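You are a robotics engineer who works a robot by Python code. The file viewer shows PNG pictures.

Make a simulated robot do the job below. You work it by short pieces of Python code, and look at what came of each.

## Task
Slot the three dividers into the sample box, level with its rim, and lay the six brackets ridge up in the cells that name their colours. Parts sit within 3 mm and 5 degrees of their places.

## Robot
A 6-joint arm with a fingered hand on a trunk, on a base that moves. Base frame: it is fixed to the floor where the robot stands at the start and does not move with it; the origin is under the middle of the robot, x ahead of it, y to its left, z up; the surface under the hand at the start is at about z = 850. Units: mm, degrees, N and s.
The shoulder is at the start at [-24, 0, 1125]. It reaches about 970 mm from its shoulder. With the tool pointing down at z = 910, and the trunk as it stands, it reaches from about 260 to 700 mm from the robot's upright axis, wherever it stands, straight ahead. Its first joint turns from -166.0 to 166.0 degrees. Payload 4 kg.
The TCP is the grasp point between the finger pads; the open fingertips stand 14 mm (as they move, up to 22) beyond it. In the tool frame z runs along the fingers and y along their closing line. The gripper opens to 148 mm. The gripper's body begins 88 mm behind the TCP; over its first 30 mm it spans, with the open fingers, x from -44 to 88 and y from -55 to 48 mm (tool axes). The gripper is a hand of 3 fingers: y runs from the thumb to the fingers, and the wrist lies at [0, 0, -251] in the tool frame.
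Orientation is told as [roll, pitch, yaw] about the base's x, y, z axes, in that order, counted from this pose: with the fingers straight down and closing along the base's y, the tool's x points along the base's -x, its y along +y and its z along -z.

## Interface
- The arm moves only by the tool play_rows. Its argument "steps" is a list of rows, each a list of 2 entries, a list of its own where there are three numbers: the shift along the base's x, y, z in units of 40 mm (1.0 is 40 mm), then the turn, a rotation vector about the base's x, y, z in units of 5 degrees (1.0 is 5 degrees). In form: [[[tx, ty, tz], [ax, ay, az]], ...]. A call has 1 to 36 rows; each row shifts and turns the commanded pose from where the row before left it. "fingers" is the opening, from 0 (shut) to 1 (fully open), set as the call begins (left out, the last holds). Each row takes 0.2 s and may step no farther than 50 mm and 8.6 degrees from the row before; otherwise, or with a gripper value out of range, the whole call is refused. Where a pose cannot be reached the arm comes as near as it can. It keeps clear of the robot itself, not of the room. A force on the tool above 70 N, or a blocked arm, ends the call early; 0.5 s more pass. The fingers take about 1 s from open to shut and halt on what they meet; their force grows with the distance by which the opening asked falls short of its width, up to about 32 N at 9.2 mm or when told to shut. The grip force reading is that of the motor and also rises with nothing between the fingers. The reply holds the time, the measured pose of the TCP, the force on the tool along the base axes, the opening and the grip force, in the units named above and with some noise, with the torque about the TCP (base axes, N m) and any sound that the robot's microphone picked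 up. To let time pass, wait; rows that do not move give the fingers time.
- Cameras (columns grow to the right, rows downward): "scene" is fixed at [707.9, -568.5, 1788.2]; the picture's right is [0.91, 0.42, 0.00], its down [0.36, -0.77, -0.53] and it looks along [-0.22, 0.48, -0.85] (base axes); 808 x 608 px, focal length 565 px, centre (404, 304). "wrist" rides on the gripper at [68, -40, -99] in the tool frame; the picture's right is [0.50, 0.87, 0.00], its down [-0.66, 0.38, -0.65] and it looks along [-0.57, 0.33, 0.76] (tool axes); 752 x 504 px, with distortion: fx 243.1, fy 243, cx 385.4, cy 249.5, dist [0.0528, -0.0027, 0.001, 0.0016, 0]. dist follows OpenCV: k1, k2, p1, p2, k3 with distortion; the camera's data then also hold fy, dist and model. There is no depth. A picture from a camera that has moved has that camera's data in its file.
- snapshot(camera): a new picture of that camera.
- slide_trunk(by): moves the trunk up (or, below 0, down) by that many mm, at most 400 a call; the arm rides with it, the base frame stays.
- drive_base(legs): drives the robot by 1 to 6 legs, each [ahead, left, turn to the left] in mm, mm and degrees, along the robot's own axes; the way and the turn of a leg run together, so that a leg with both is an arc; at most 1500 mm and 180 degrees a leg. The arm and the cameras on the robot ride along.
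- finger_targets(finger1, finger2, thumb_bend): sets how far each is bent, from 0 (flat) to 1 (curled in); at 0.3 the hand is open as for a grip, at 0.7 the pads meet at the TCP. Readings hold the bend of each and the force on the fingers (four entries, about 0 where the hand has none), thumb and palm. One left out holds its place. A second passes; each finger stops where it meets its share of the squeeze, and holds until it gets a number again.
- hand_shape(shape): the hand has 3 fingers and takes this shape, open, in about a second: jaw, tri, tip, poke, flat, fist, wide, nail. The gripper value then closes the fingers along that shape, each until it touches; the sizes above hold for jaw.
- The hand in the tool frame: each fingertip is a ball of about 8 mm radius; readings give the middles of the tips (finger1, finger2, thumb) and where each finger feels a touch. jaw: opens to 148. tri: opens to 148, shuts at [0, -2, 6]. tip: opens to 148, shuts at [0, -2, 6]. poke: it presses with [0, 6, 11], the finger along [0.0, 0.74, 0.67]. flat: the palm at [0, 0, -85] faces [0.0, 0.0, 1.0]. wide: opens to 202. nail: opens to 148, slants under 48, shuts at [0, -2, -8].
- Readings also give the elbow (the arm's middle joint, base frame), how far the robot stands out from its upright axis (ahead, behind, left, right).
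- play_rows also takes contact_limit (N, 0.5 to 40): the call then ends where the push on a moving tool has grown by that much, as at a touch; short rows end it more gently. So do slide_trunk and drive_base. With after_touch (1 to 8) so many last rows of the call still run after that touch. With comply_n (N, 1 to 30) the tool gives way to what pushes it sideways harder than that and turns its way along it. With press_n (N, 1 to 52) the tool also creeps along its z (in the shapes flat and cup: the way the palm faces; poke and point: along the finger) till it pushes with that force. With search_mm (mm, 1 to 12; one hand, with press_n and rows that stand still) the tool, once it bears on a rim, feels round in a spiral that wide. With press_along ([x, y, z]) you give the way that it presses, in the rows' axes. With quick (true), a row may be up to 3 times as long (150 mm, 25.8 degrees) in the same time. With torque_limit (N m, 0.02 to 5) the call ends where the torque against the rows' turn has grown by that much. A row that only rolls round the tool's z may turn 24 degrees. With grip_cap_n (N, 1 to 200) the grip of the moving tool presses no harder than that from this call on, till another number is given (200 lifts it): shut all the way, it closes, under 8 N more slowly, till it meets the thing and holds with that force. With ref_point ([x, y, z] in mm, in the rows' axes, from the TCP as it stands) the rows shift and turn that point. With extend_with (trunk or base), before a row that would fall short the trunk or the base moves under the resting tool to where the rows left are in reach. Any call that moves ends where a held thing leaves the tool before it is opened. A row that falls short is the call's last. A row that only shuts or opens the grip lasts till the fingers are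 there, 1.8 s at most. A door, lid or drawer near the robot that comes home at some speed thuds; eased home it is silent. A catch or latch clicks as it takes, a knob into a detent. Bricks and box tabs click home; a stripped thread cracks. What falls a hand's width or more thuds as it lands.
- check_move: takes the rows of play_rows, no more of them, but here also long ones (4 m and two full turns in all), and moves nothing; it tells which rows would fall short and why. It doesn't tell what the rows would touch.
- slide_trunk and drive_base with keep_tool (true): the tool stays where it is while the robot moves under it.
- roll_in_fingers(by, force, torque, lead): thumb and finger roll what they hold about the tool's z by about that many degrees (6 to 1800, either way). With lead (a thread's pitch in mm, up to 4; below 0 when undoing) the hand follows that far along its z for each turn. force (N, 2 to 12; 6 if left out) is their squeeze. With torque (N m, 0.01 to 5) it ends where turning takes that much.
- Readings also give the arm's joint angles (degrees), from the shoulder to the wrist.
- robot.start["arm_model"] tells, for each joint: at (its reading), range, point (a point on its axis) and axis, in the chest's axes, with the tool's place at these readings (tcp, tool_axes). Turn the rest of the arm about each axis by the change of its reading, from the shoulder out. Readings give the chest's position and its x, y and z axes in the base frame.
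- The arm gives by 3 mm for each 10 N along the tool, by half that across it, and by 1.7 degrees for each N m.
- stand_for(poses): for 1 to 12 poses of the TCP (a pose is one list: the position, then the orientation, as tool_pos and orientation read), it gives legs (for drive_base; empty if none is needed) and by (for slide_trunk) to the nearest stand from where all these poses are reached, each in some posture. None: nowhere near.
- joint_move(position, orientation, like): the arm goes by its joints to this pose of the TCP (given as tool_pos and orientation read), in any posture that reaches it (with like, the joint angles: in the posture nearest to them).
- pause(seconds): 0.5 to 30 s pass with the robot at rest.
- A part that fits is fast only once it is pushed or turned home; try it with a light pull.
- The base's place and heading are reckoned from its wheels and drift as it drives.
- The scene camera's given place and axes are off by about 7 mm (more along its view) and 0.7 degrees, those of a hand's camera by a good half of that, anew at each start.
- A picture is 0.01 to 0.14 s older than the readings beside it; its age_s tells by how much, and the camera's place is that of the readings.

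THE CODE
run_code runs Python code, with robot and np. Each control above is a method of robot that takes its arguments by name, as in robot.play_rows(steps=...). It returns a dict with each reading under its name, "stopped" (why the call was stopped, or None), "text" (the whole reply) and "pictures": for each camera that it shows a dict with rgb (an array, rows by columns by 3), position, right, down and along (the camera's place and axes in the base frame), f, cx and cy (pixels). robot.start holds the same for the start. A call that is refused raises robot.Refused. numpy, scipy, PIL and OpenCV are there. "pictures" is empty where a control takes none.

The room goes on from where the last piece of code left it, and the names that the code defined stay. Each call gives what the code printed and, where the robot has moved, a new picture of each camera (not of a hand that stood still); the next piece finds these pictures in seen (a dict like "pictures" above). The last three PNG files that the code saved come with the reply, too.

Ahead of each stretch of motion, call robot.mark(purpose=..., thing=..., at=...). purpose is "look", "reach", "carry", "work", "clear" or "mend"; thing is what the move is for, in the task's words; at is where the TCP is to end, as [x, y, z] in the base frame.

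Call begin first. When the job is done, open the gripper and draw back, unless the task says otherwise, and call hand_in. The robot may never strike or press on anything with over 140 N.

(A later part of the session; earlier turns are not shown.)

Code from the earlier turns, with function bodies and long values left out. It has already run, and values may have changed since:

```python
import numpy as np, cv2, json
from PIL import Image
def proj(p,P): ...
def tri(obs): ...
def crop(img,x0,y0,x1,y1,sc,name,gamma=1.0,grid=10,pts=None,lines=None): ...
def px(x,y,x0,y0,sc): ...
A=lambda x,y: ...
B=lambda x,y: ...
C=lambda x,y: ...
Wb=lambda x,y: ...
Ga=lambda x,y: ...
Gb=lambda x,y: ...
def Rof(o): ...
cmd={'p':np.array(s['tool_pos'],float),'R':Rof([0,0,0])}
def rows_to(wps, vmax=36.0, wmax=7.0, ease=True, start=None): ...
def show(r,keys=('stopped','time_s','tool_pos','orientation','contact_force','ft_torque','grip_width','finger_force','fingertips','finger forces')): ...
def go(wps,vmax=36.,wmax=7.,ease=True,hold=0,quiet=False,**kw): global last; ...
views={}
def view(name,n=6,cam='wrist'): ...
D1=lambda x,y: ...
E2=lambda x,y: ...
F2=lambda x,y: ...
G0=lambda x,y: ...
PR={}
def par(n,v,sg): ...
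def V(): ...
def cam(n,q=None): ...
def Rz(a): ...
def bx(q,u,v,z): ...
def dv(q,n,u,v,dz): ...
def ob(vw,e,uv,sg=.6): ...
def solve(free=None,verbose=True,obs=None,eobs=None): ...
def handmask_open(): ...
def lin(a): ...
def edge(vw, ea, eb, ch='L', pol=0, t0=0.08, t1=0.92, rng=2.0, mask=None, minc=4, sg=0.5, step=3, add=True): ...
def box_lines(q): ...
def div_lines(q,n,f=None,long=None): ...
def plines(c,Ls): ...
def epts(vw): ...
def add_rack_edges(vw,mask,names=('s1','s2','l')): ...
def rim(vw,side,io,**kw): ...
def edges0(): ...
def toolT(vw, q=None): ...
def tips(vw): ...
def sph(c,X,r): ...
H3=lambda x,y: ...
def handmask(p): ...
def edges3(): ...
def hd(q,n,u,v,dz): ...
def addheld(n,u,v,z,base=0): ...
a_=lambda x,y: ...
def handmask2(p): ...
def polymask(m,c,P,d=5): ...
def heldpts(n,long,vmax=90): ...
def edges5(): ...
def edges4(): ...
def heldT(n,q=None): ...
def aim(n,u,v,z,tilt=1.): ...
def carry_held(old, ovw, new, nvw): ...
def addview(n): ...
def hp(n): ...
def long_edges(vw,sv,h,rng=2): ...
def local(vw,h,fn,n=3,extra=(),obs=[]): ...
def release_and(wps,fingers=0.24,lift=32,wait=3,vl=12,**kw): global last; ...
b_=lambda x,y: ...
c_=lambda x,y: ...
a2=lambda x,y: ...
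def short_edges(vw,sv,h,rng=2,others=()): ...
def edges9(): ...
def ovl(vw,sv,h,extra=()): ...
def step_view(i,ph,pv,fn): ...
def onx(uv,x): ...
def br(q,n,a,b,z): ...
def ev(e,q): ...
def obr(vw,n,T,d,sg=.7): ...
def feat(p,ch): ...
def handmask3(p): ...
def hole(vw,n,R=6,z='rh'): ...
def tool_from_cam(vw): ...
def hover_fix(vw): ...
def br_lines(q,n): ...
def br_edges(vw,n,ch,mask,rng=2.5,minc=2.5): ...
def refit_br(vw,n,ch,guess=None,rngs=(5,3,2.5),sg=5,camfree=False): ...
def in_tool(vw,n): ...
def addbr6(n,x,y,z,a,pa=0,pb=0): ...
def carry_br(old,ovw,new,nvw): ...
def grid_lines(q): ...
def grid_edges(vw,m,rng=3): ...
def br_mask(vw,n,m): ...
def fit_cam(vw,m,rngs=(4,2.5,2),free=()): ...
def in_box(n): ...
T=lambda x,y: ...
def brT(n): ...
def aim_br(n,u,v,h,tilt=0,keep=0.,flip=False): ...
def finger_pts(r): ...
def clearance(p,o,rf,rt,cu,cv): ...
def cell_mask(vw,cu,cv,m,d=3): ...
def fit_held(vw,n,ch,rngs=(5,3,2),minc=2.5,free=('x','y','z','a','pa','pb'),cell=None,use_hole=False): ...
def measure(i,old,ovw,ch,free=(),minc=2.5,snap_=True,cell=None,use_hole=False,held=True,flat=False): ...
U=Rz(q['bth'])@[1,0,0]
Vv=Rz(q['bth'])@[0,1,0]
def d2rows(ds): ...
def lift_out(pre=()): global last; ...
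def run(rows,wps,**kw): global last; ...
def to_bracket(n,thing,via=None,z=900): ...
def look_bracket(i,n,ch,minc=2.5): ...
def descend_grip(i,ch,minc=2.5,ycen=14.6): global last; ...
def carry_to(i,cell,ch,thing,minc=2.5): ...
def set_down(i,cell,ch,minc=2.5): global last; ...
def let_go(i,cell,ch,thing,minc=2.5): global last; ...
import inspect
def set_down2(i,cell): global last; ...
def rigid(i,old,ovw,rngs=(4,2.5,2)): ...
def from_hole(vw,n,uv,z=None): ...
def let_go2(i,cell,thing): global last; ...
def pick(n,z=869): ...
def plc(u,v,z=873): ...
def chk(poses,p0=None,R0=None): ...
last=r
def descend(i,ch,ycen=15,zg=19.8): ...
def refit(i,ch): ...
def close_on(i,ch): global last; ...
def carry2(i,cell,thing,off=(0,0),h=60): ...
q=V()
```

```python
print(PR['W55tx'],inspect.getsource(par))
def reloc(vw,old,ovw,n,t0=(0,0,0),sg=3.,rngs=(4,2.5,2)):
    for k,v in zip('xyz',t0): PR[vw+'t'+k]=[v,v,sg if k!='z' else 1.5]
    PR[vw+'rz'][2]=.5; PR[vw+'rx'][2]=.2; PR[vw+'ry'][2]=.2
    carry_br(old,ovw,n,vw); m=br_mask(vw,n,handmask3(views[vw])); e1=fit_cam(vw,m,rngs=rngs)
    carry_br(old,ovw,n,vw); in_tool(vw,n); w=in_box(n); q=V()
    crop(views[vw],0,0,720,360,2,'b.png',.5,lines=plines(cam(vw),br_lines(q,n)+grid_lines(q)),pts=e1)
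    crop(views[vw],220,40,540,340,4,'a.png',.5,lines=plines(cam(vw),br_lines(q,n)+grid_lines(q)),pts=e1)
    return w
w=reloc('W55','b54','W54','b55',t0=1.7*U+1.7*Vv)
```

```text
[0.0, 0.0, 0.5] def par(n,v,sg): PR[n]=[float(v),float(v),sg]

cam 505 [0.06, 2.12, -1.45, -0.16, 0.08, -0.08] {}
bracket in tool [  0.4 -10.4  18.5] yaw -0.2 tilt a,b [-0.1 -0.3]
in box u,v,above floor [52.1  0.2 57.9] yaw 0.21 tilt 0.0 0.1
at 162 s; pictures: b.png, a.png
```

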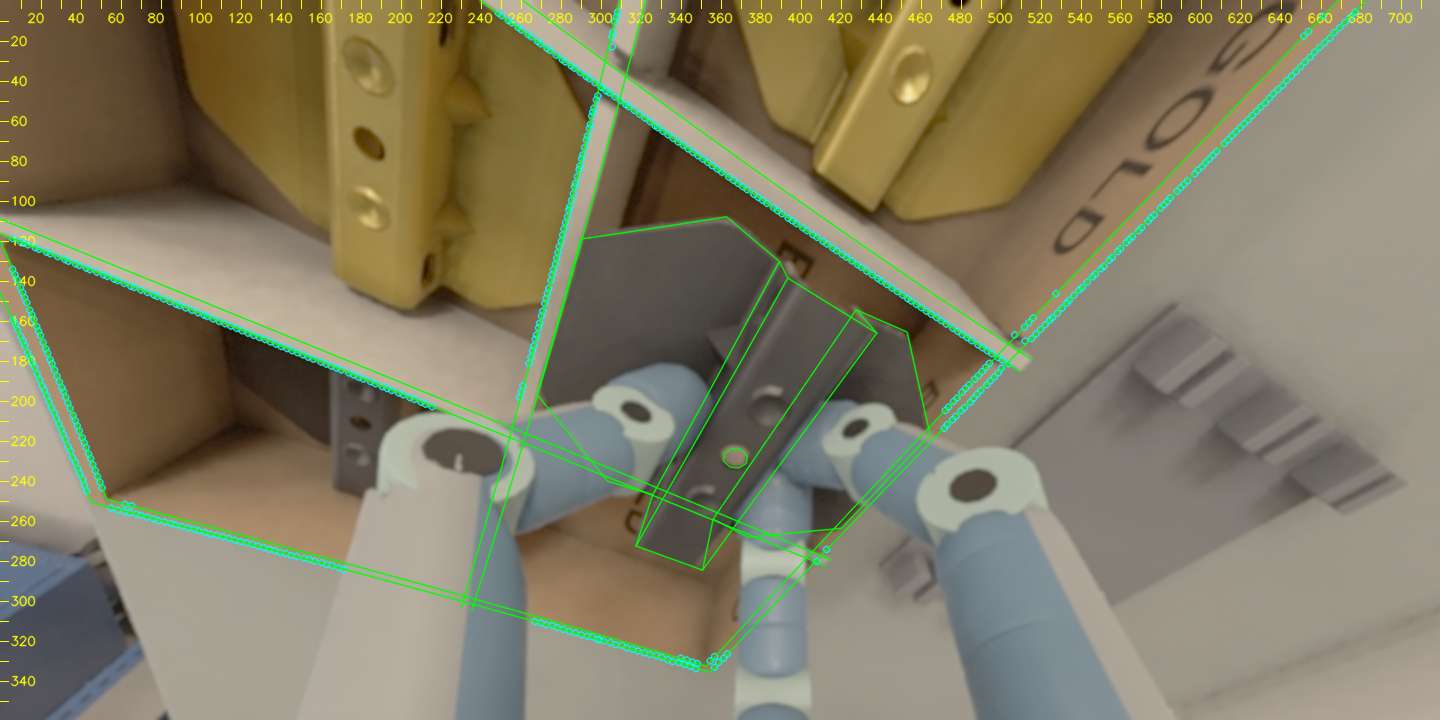

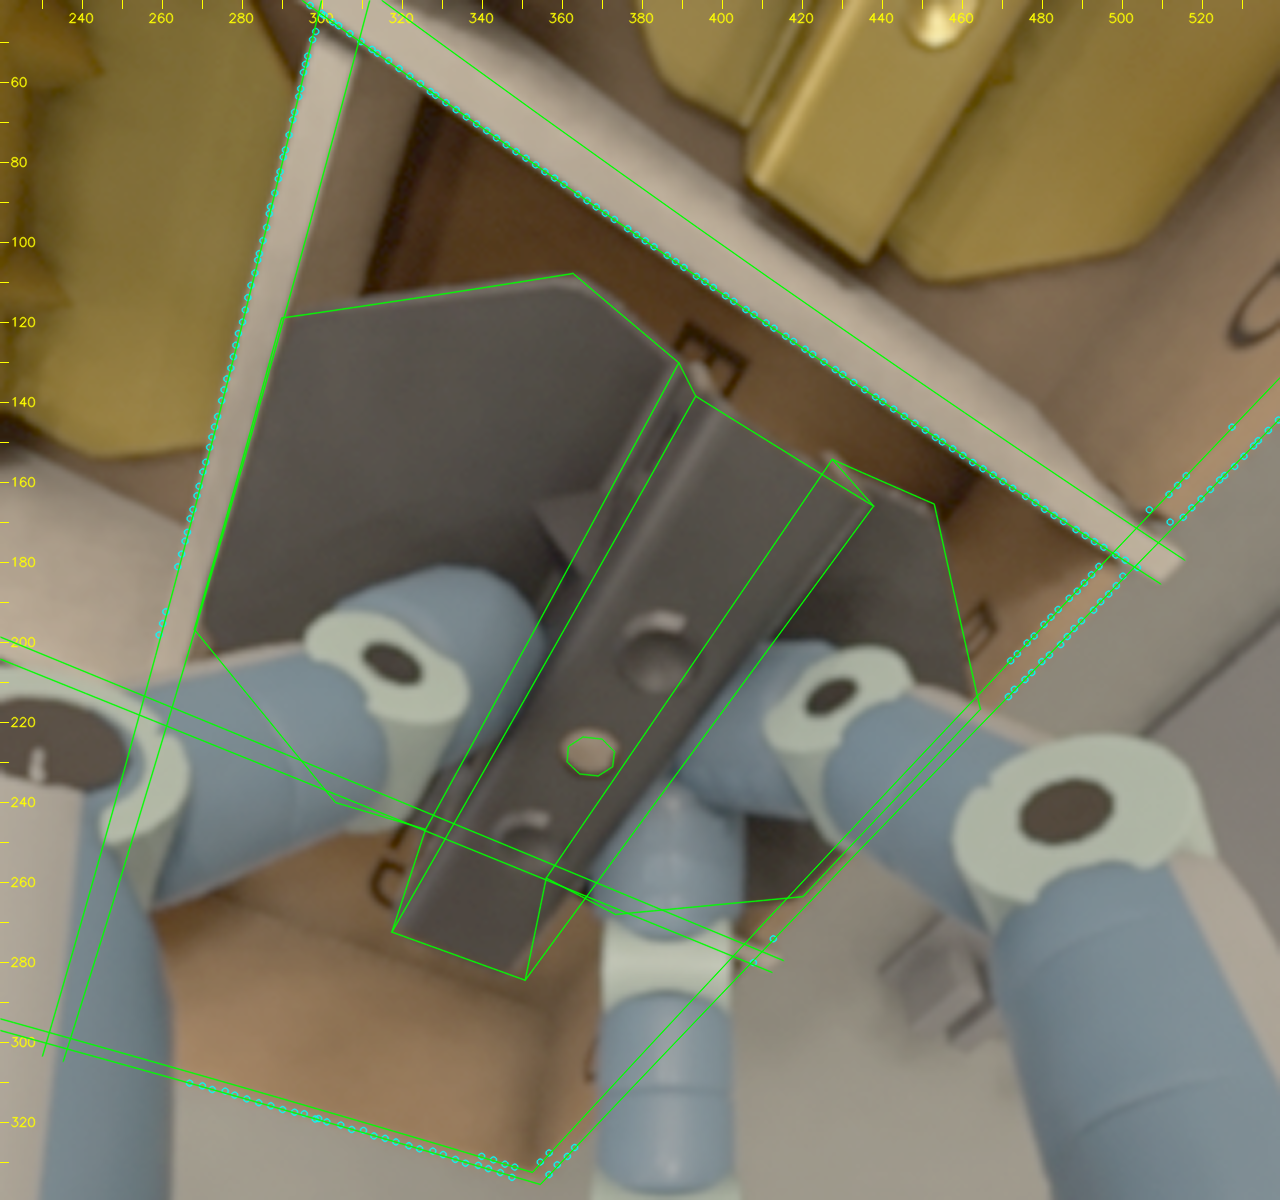

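```python
def set_down3(i,cell):
    global last
    n=f'b{i}'
    p1,o=aim_br(n,cell[0],cell[1],51,keep=1.); p2,_=aim_br(n,cell[0],cell[1],3,keep=1.); p3,_=aim_br(n,cell[0],cell[1],-2,keep=1.)
    rows=rows_to([(p1,o),(p2,o)],vmax=5)+d2rows([[0,0,-1.25]]*4)
    r=robot.play_rows(steps=rows,contact_limit=2.5); last=r; show(r)
    cmd['p']=p3.copy(); cmd['R']=Rof(o)
    if r['stopped']: cmd['p'][2]=r['tool_pos'][2]-.7
set_down3(55,(54.6,0))
view('W56'); view('S56',cam='scene'); addview('W56'); q=V(); DR=[q['W55t'+k] for k in 'xyz']
w=reloc('W56','b55','W55','b56',t0=DR,sg=1.5)
h=hole('W56','b56',R=8); print(h); w=from_hole('W56','b56',h)
```

```text
{'stopped': None, 'time_s': 166.1, 'tool_pos': [466.8, 6.2, 872.7], 'orientation': [0.2, 0.0, -77.4], 'contact_force': [-0.8, -0.5, -0.6], 'ft_torque': [0.0, -0.01, -0.04], 'grip_width': 17.0, 'finger_force': 11.4, 'fingertips': [[5.8, 5.4, 5.8], [-6.7, 3.8, 6.0], [0.1, -26.6, 7.4]], 'finger forces': [6.2, 6.4, 0.1, 0.1, 9.4, 0.0]}
['touch: [[5.7, -0.2, 5.7], [-5.8, 0.2, 5.9], [-0.2, -20.8, 6.6]]', "joints allow a turn about the tool's z of: [150.0, -190.0]"]
cam 394 [0.03, 2.5, -1.29, -0.2, 0.14, 0.04] {}
bracket in tool [  0.4 -10.4  18.5] yaw -0.2 tilt a,b [-0.1 -0.3]
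in box u,v,above floor [56.4 -0.1 -1. ] yaw -0.12 tilt 0.1 -0.0
[366.1 227.6]
bracket in tool [  1.3 -11.4  17.5] yaw -0.2 tilt a,b [-0.  -0.2]
in box u,v,above floor [55.4  0.8  0. ] yaw -0.12 tilt 0 0
at 166 s; pictures: scene, wrist, b.png, a.png
```

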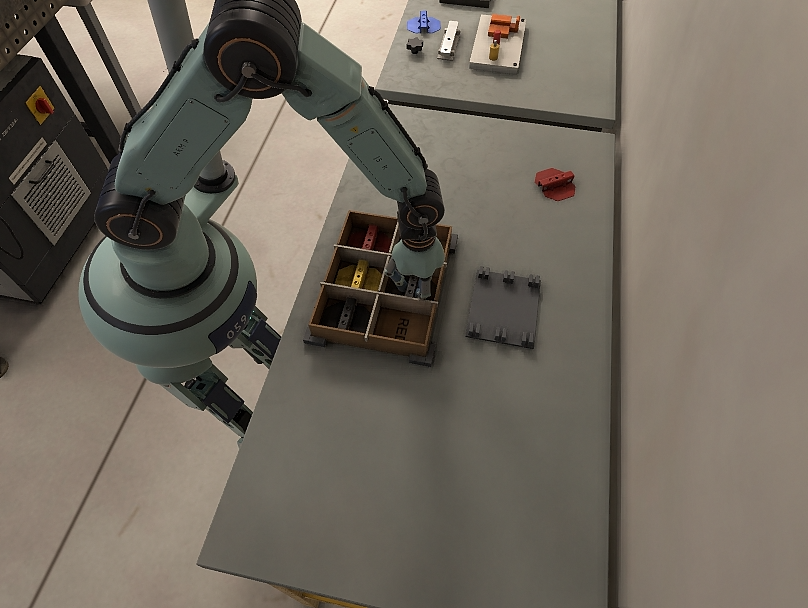

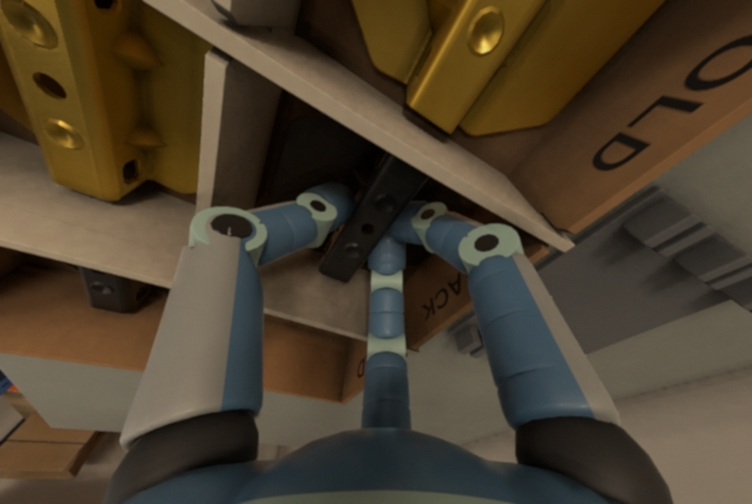

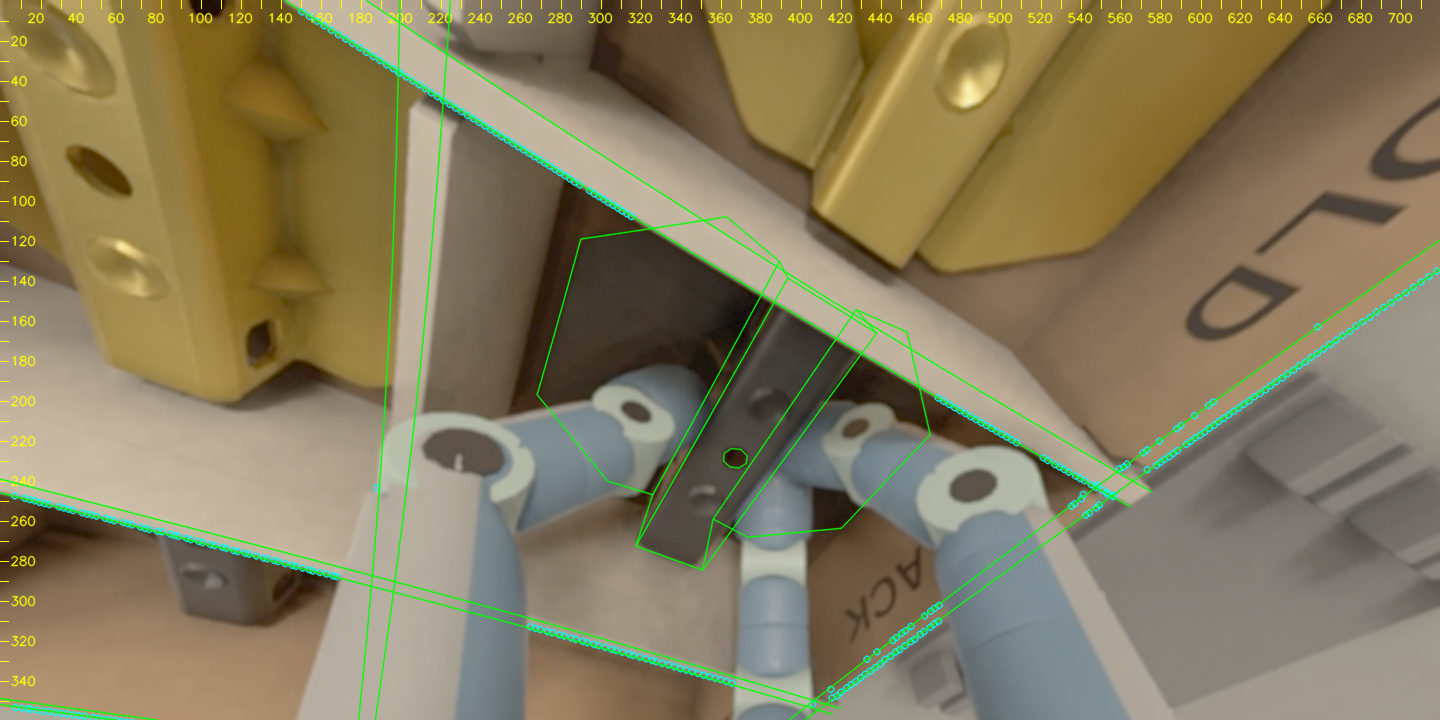

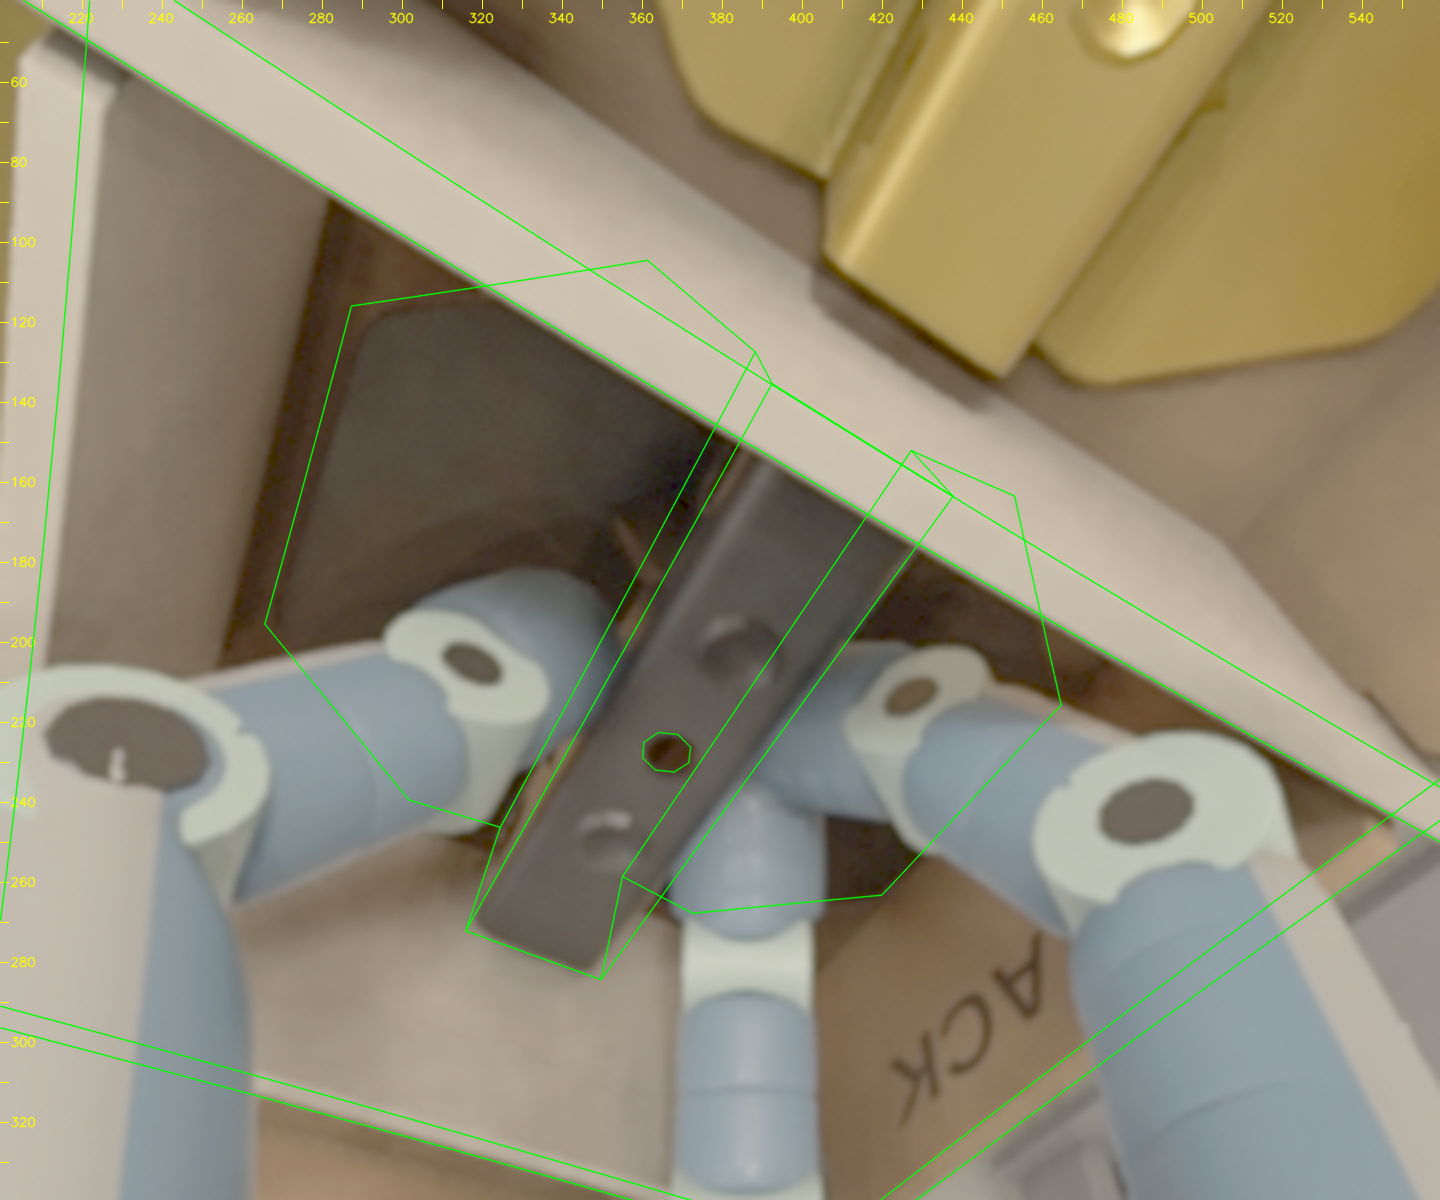

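```python
w=reloc('W56','b55','W55','b56',t0=np.array(DR)-.8*U,sg=1.5,rngs=(6,3,2))
w=from_hole('W56','b56',(366.8,228.2))
```

```text
cam 446 [-0.95, 2.29, -0.7, -0.04, 0.08, 0.09] {}
bracket in tool [  0.4 -10.4  18.5] yaw -0.2 tilt a,b [-0.1 -0.3]
in box u,v,above floor [55.7  0.2 -0.5] yaw -0.07 tilt 0.2 -0.1
bracket in tool [  0.8 -10.9  17.9] yaw -0.2 tilt a,b [ 0.1 -0. ]
in box u,v,above floor [55.2  0.7  0. ] yaw -0.07 tilt 0 0
at 166 s; pictures: b.png, a.png
```

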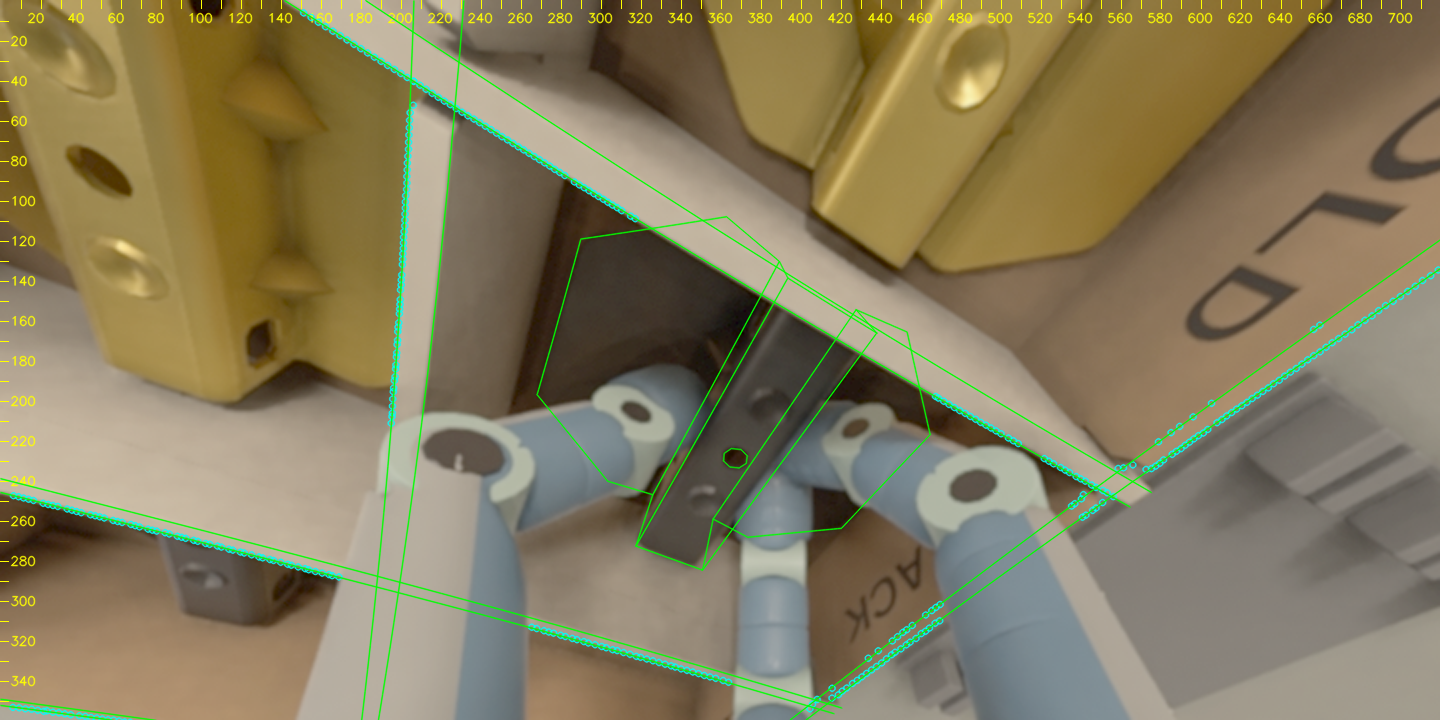

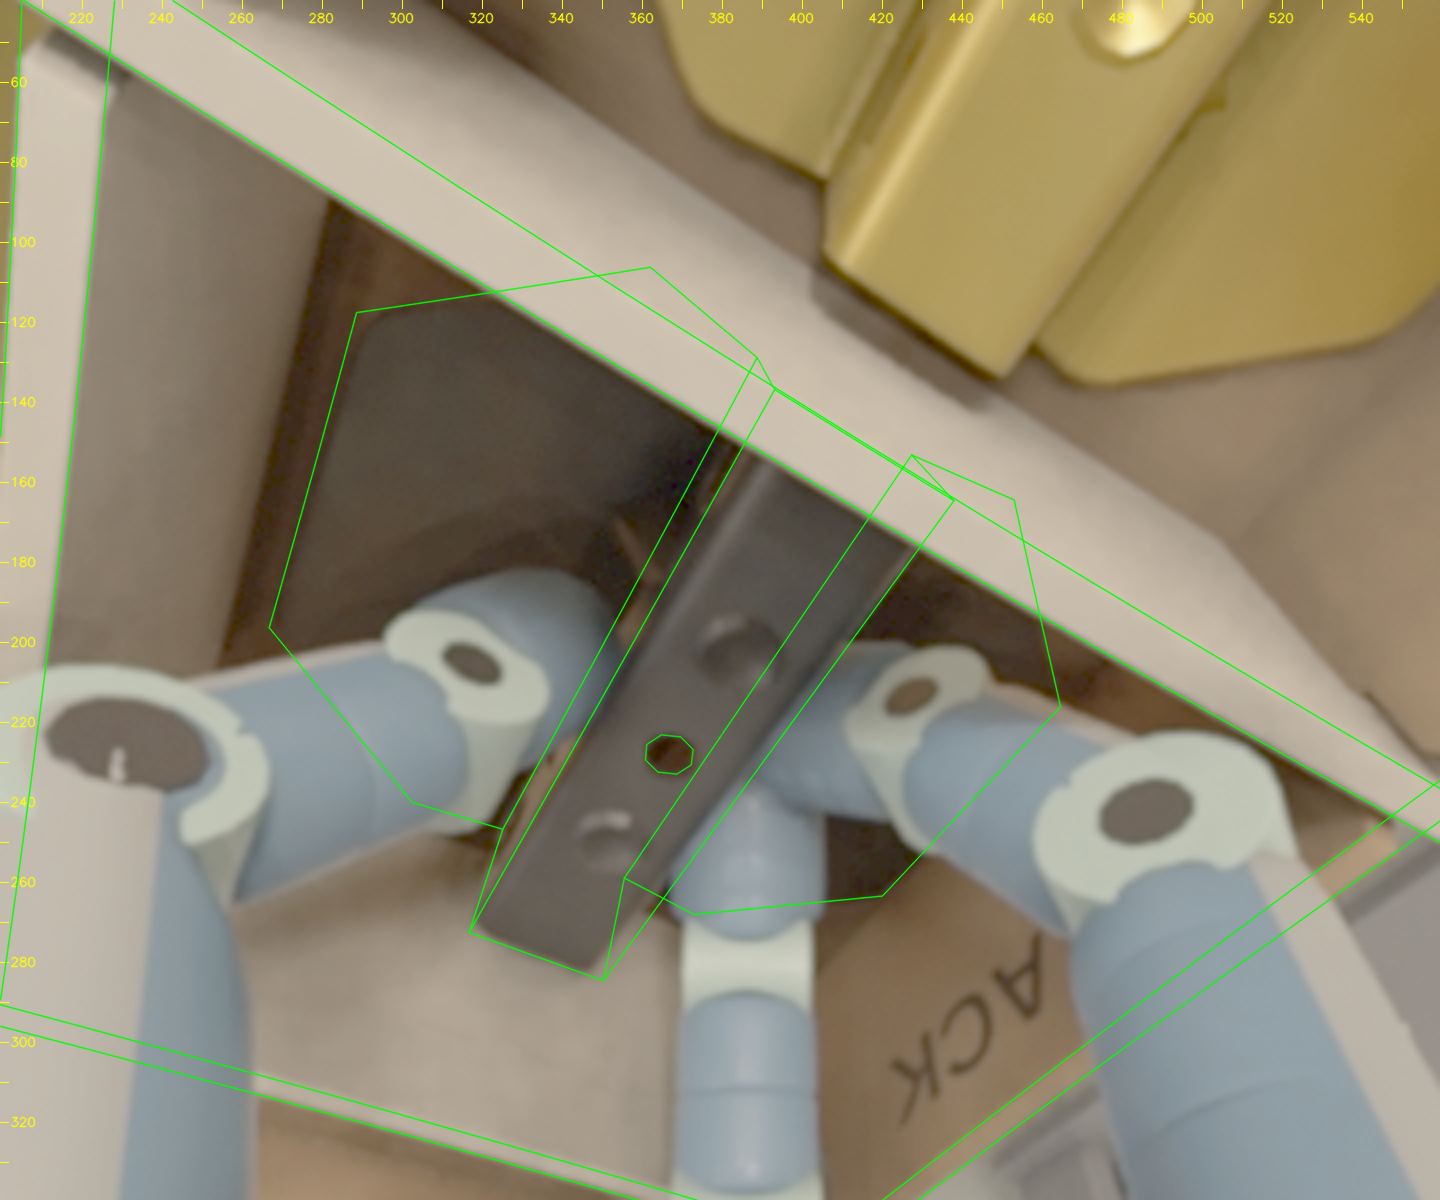

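```python
def let_go3(i,thing,t0):
    global last
    robot.mark(purpose='clear',thing=thing,at=(cmd['p']+[0,0,52]).tolist())
    r=robot.finger_targets(finger1=.685,finger2=.685,thumb_bend=.555); last=r; show(r)
    r=robot.play_rows(steps=lift_out()); last=r; show(r)
    vw=f'W{i+1}'; n=f'b{i+1}'; old=f'b{i}'
    view(vw); view(f'S{i+1}',cam='scene'); addview(vw)
    for k,v in zip('xyz',t0): PR[vw+'t'+k]=[v,v,1.5]
    PR[vw+'rz'][2]=.5
    q=V(); addbr6(n,*[q[old+k] for k in('x','y','z','a','pa','pb')])
    fit_cam(vw,br_mask(vw,n,handmask3(views[vw])),rngs=(5,3,2))
    h=hole(vw,n,R=7); print(h); w=from_hole(vw,n,h)
    cmd['p']=(cmd['p']+np.array(last['tool_pos']))/2
    return w
w=let_go3(56,'black bracket',(-.5,2.2,-1))
```

```text
{'stopped': None, 'time_s': 167.2, 'tool_pos': [466.6, 6.1, 873.0], 'orientation': [0.3, 0.0, -77.4], 'contact_force': [0.0, 0.2, -0.4], 'ft_torque': [0.02, -0.02, -0.01], 'grip_width': 29.2, 'finger_force': 0.2, 'fingertips': [[10.1, 5.3, 4.6], [-10.7, 6.1, 5.8], [0.0, -36.3, 4.4]], 'finger forces': [0.0, 0.1, 0.1, 0.1, 0.1, 0.0]}
['mean force: [0.03, -0.04, -0.22]']
{'stopped': None, 'time_s': 168.7, 'tool_pos': [466.4, 6.7, 922.7], 'orientation': [0.3, 0.0, -77.4], 'contact_force': [1.0, 0.0, -0.4], 'ft_torque': [-0.02, 0.01, -0.01], 'grip_width': 28.5, 'finger_force': 0.0, 'fingertips': [[10.1, 5.3, 4.6], [-10.7, 6.1, 5.8], [0.2, -35.8, 5.9]], 'finger forces': [0.0, 0.0, 0.0, 0.1, 0.1, 0.0]}
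["joints allow a turn about the tool's z of: [150.0, -190.0]"]
cam 454 [-1.09, 3.07, -1.84, -0.06, 0.13, -0.08] {}
[370.  179.2]
bracket in tool [  1.3 -12.3  69.3] yaw -0.3 tilt a,b [ 0.1 -0.1]
in box u,v,above floor [54.2  0.7  0. ] yaw -0.07 tilt 0 0
at 169 s; pictures: scene, wrist, a.png
```

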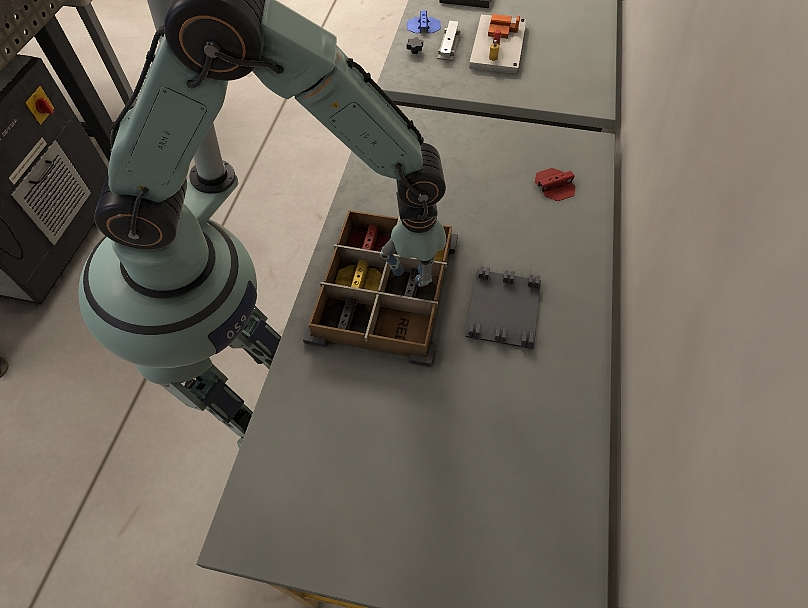

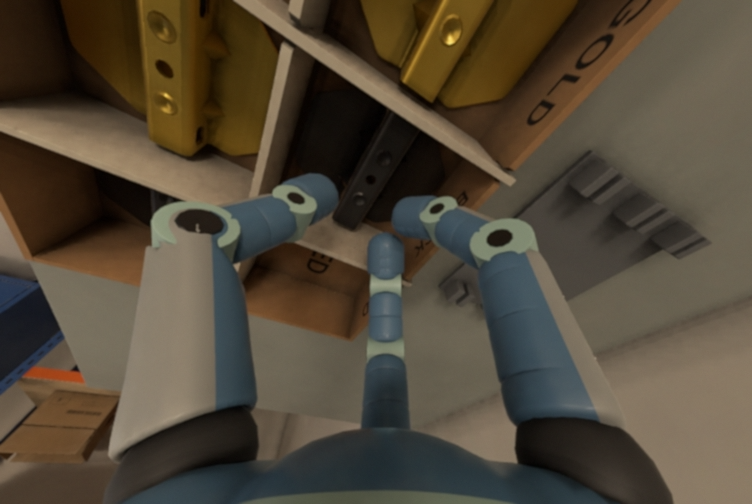

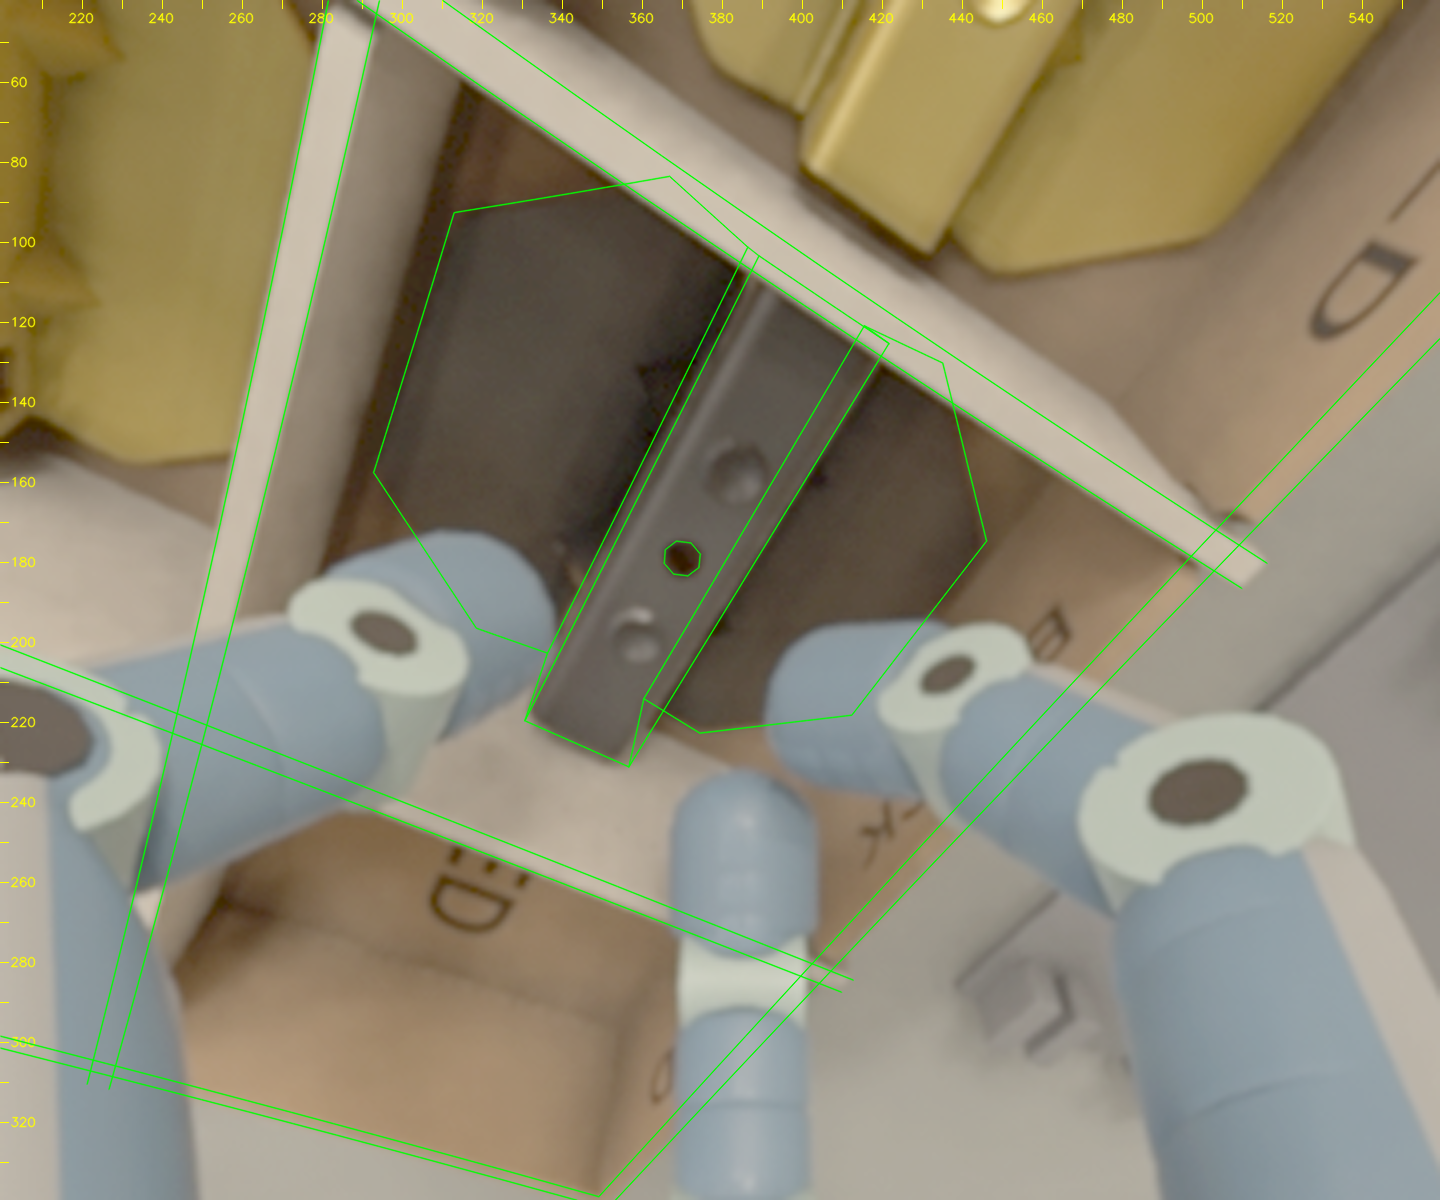

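```python
q=V(); leg=np.array([-65.,340.])
g=np.array(pick('rF',930)); e=g[:3]-np.r_[leg,0]
p0=cmd['p'].copy()
wps=[(p0+(e-p0)*.1+[0,0,19],[0,0,-82]),(p0+(e-p0)*.6+[0,0,16],[0,0,-110]),(e,[0,0,g[5]])]
t=chk([[*a,*b] for a,b in wps]); print(t); assert t.startswith('every')
robot.mark(purpose='reach',thing='red bracket',at=[g[0],g[1],869])
go(wps,vmax=34)
r=robot.drive_base(legs=[[leg[0],leg[1],0]]); last=r; print(r['text'])
cmd['p']=np.array(last['tool_pos'],float); cmd['R']=Rof([0,0,last['orientation'][2]])
view('T58'); crop(views['T58'],240,50,520,300,4,'a.png',.6,lines=plines(views['T58'],br_lines(V(),'rF')))
```

```text
every row is in reach
fingertips at the last pose, as now bent (base frame): [[717.0, 67.0, 926.0], [704.0, 52.0, 925.0], [680.0, 88.0, 925.0]]
{'stopped': None, 'time_s': 171.3, 'tool_pos': [706.3, 64.0, 932.5], 'orientation': [0.0, 0.0, -132.3], 'contact_force': [-0.9, -0.6, 0.1], 'ft_torque': [-0.02, -0.01, 0.02], 'grip_width': 28.5, 'finger_force': 0.0, 'fingertips': [[10.1, 5.3, 4.6], [-10.7, 6.1, 5.8], [0.2, -35.8, 5.9]], 'finger forces': [0.0, 0.0, 0.0, 0.0, 0.0, 0.0]}
["joints allow a turn about the tool's z of: [100.0, -230.0]"]
time_s: 174.9
tool_pos: [641.2, 409.8, 932.0]
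orientation: [0.0, 0.1, -132.2]
contact_force: [0.6, 0.3, 0.3]
ft_torque: [0.03, -0.03, -0.01]
grip_width: 28.5
finger_force: 0.1
shape: fingers
bend: [0.68, 0.68, 0.55]
finger forces: [0.0, 0.0, 0.1, 0.0, 0.1, 0.0]
fingertips: [[10.1, 5.3, 4.6], [-10.7, 6.1, 5.8], [0.2, -35.8, 5.9]]
joint angles: [-21.6, 54.6, 0.0, 48.9, -3.0, 69.4, 64.6]
elbow: [327.9, 284.8, 1269.9]
trunk travel left (down, up): [-275.0, 42.0]
robot x, y, heading: [28.5, 163.6, -0.1]
stands out: [670.0, 278.0, 354.0, 260.0]
chest position: [-28.1, 163.6, 1129.4]
chest axes: [[0.9912, -0.0023, -0.1322], [0.0024, 1.0, 0.0004], [0.1322, -0.0008, 0.9912]]
at 175 s; pictures: scene, wrist, a.png
```

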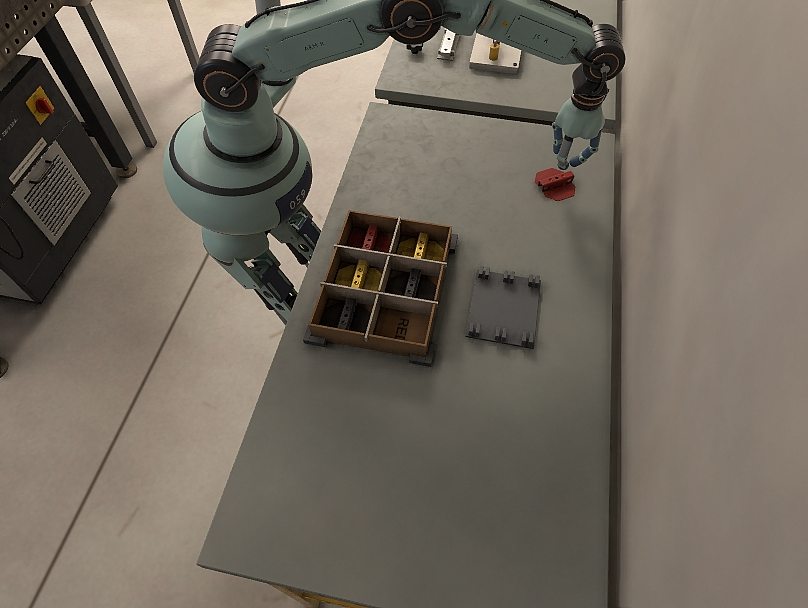

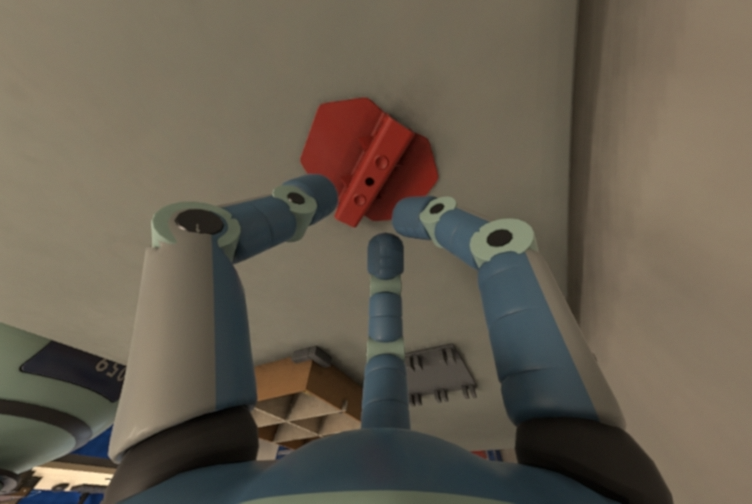

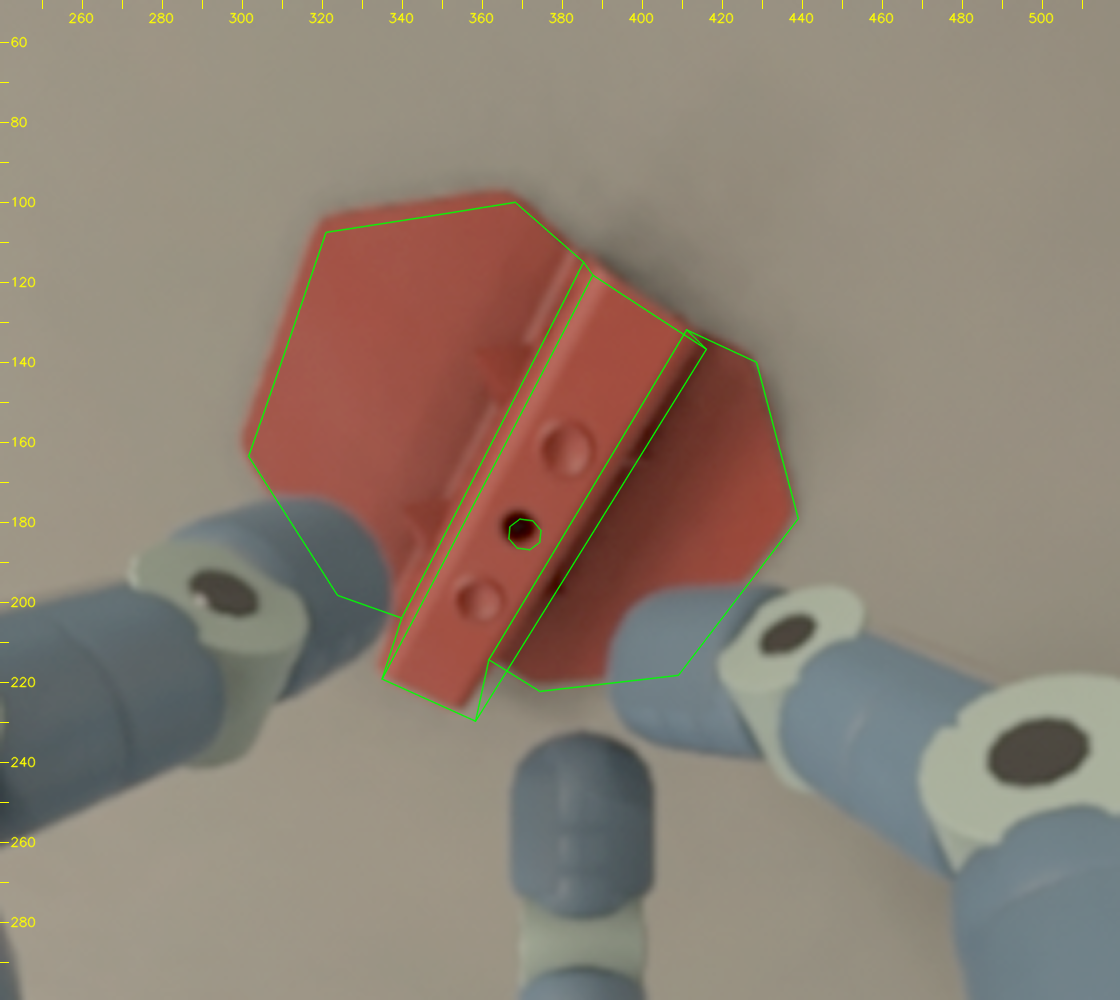

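```python
look_bracket(58,'rF','R')
Image.open('a.png').save('b.png')
q=V(); R_,p_=tool_from_cam('W58'); d=br(q,'b58',15,0,19.8)-p_; print(d, q['b58z'])
assert np.linalg.norm(d[:2])<14 and abs(q['b58z']-849)<2.5
c=descend(58,'R')
```

```text
rms 0.34261811323688274
b58x=628.76(0.09), b58y=411.98(0.10), b58z=849.17(0.25), b58a=-42.71(0.24), b58pa=-0.03(0.16), b58pb=-0.00(0.18)
bracket in tool [-6.9 -9.7 83.9] yaw 0.4 tilt a,b [-0.2  0.1]
[ -0.9  -8.6 -64. ] 849.1688576458948
move [ -0.9  -8.6 -64. ] yaw -132.59108615851835
{'stopped': None, 'time_s': 178.2, 'tool_pos': [641.4, 401.5, 867.4], 'orientation': [0.0, 0.1, -132.8], 'contact_force': [0.1, -0.3, 0.2], 'ft_torque': [0.0, 0.0, -0.02], 'grip_width': 28.5, 'finger_force': 0.0, 'fingertips': [[10.1, 5.3, 4.6], [-10.7, 6.1, 5.8], [0.2, -35.8, 5.9]], 'finger forces': [0.1, 0.0, 0.0, 0.0, 0.0, 0.0]}
["joints allow a turn about the tool's z of: [100.0, -230.0]"]
rms 0.5261026326529926
b59x=629.22(0.08), b59y=412.88(0.07), b59z=850.65(0.15), b59a=-42.52(0.17), b59pa=-0.01(0.18), b59pb=-0.10(0.27)
bracket in tool [ -0.6 -14.4  18.9] yaw -0.2 tilt a,b [-0.1  0. ]
at 178 s; pictures: scene, wrist, b.png, a.png
```

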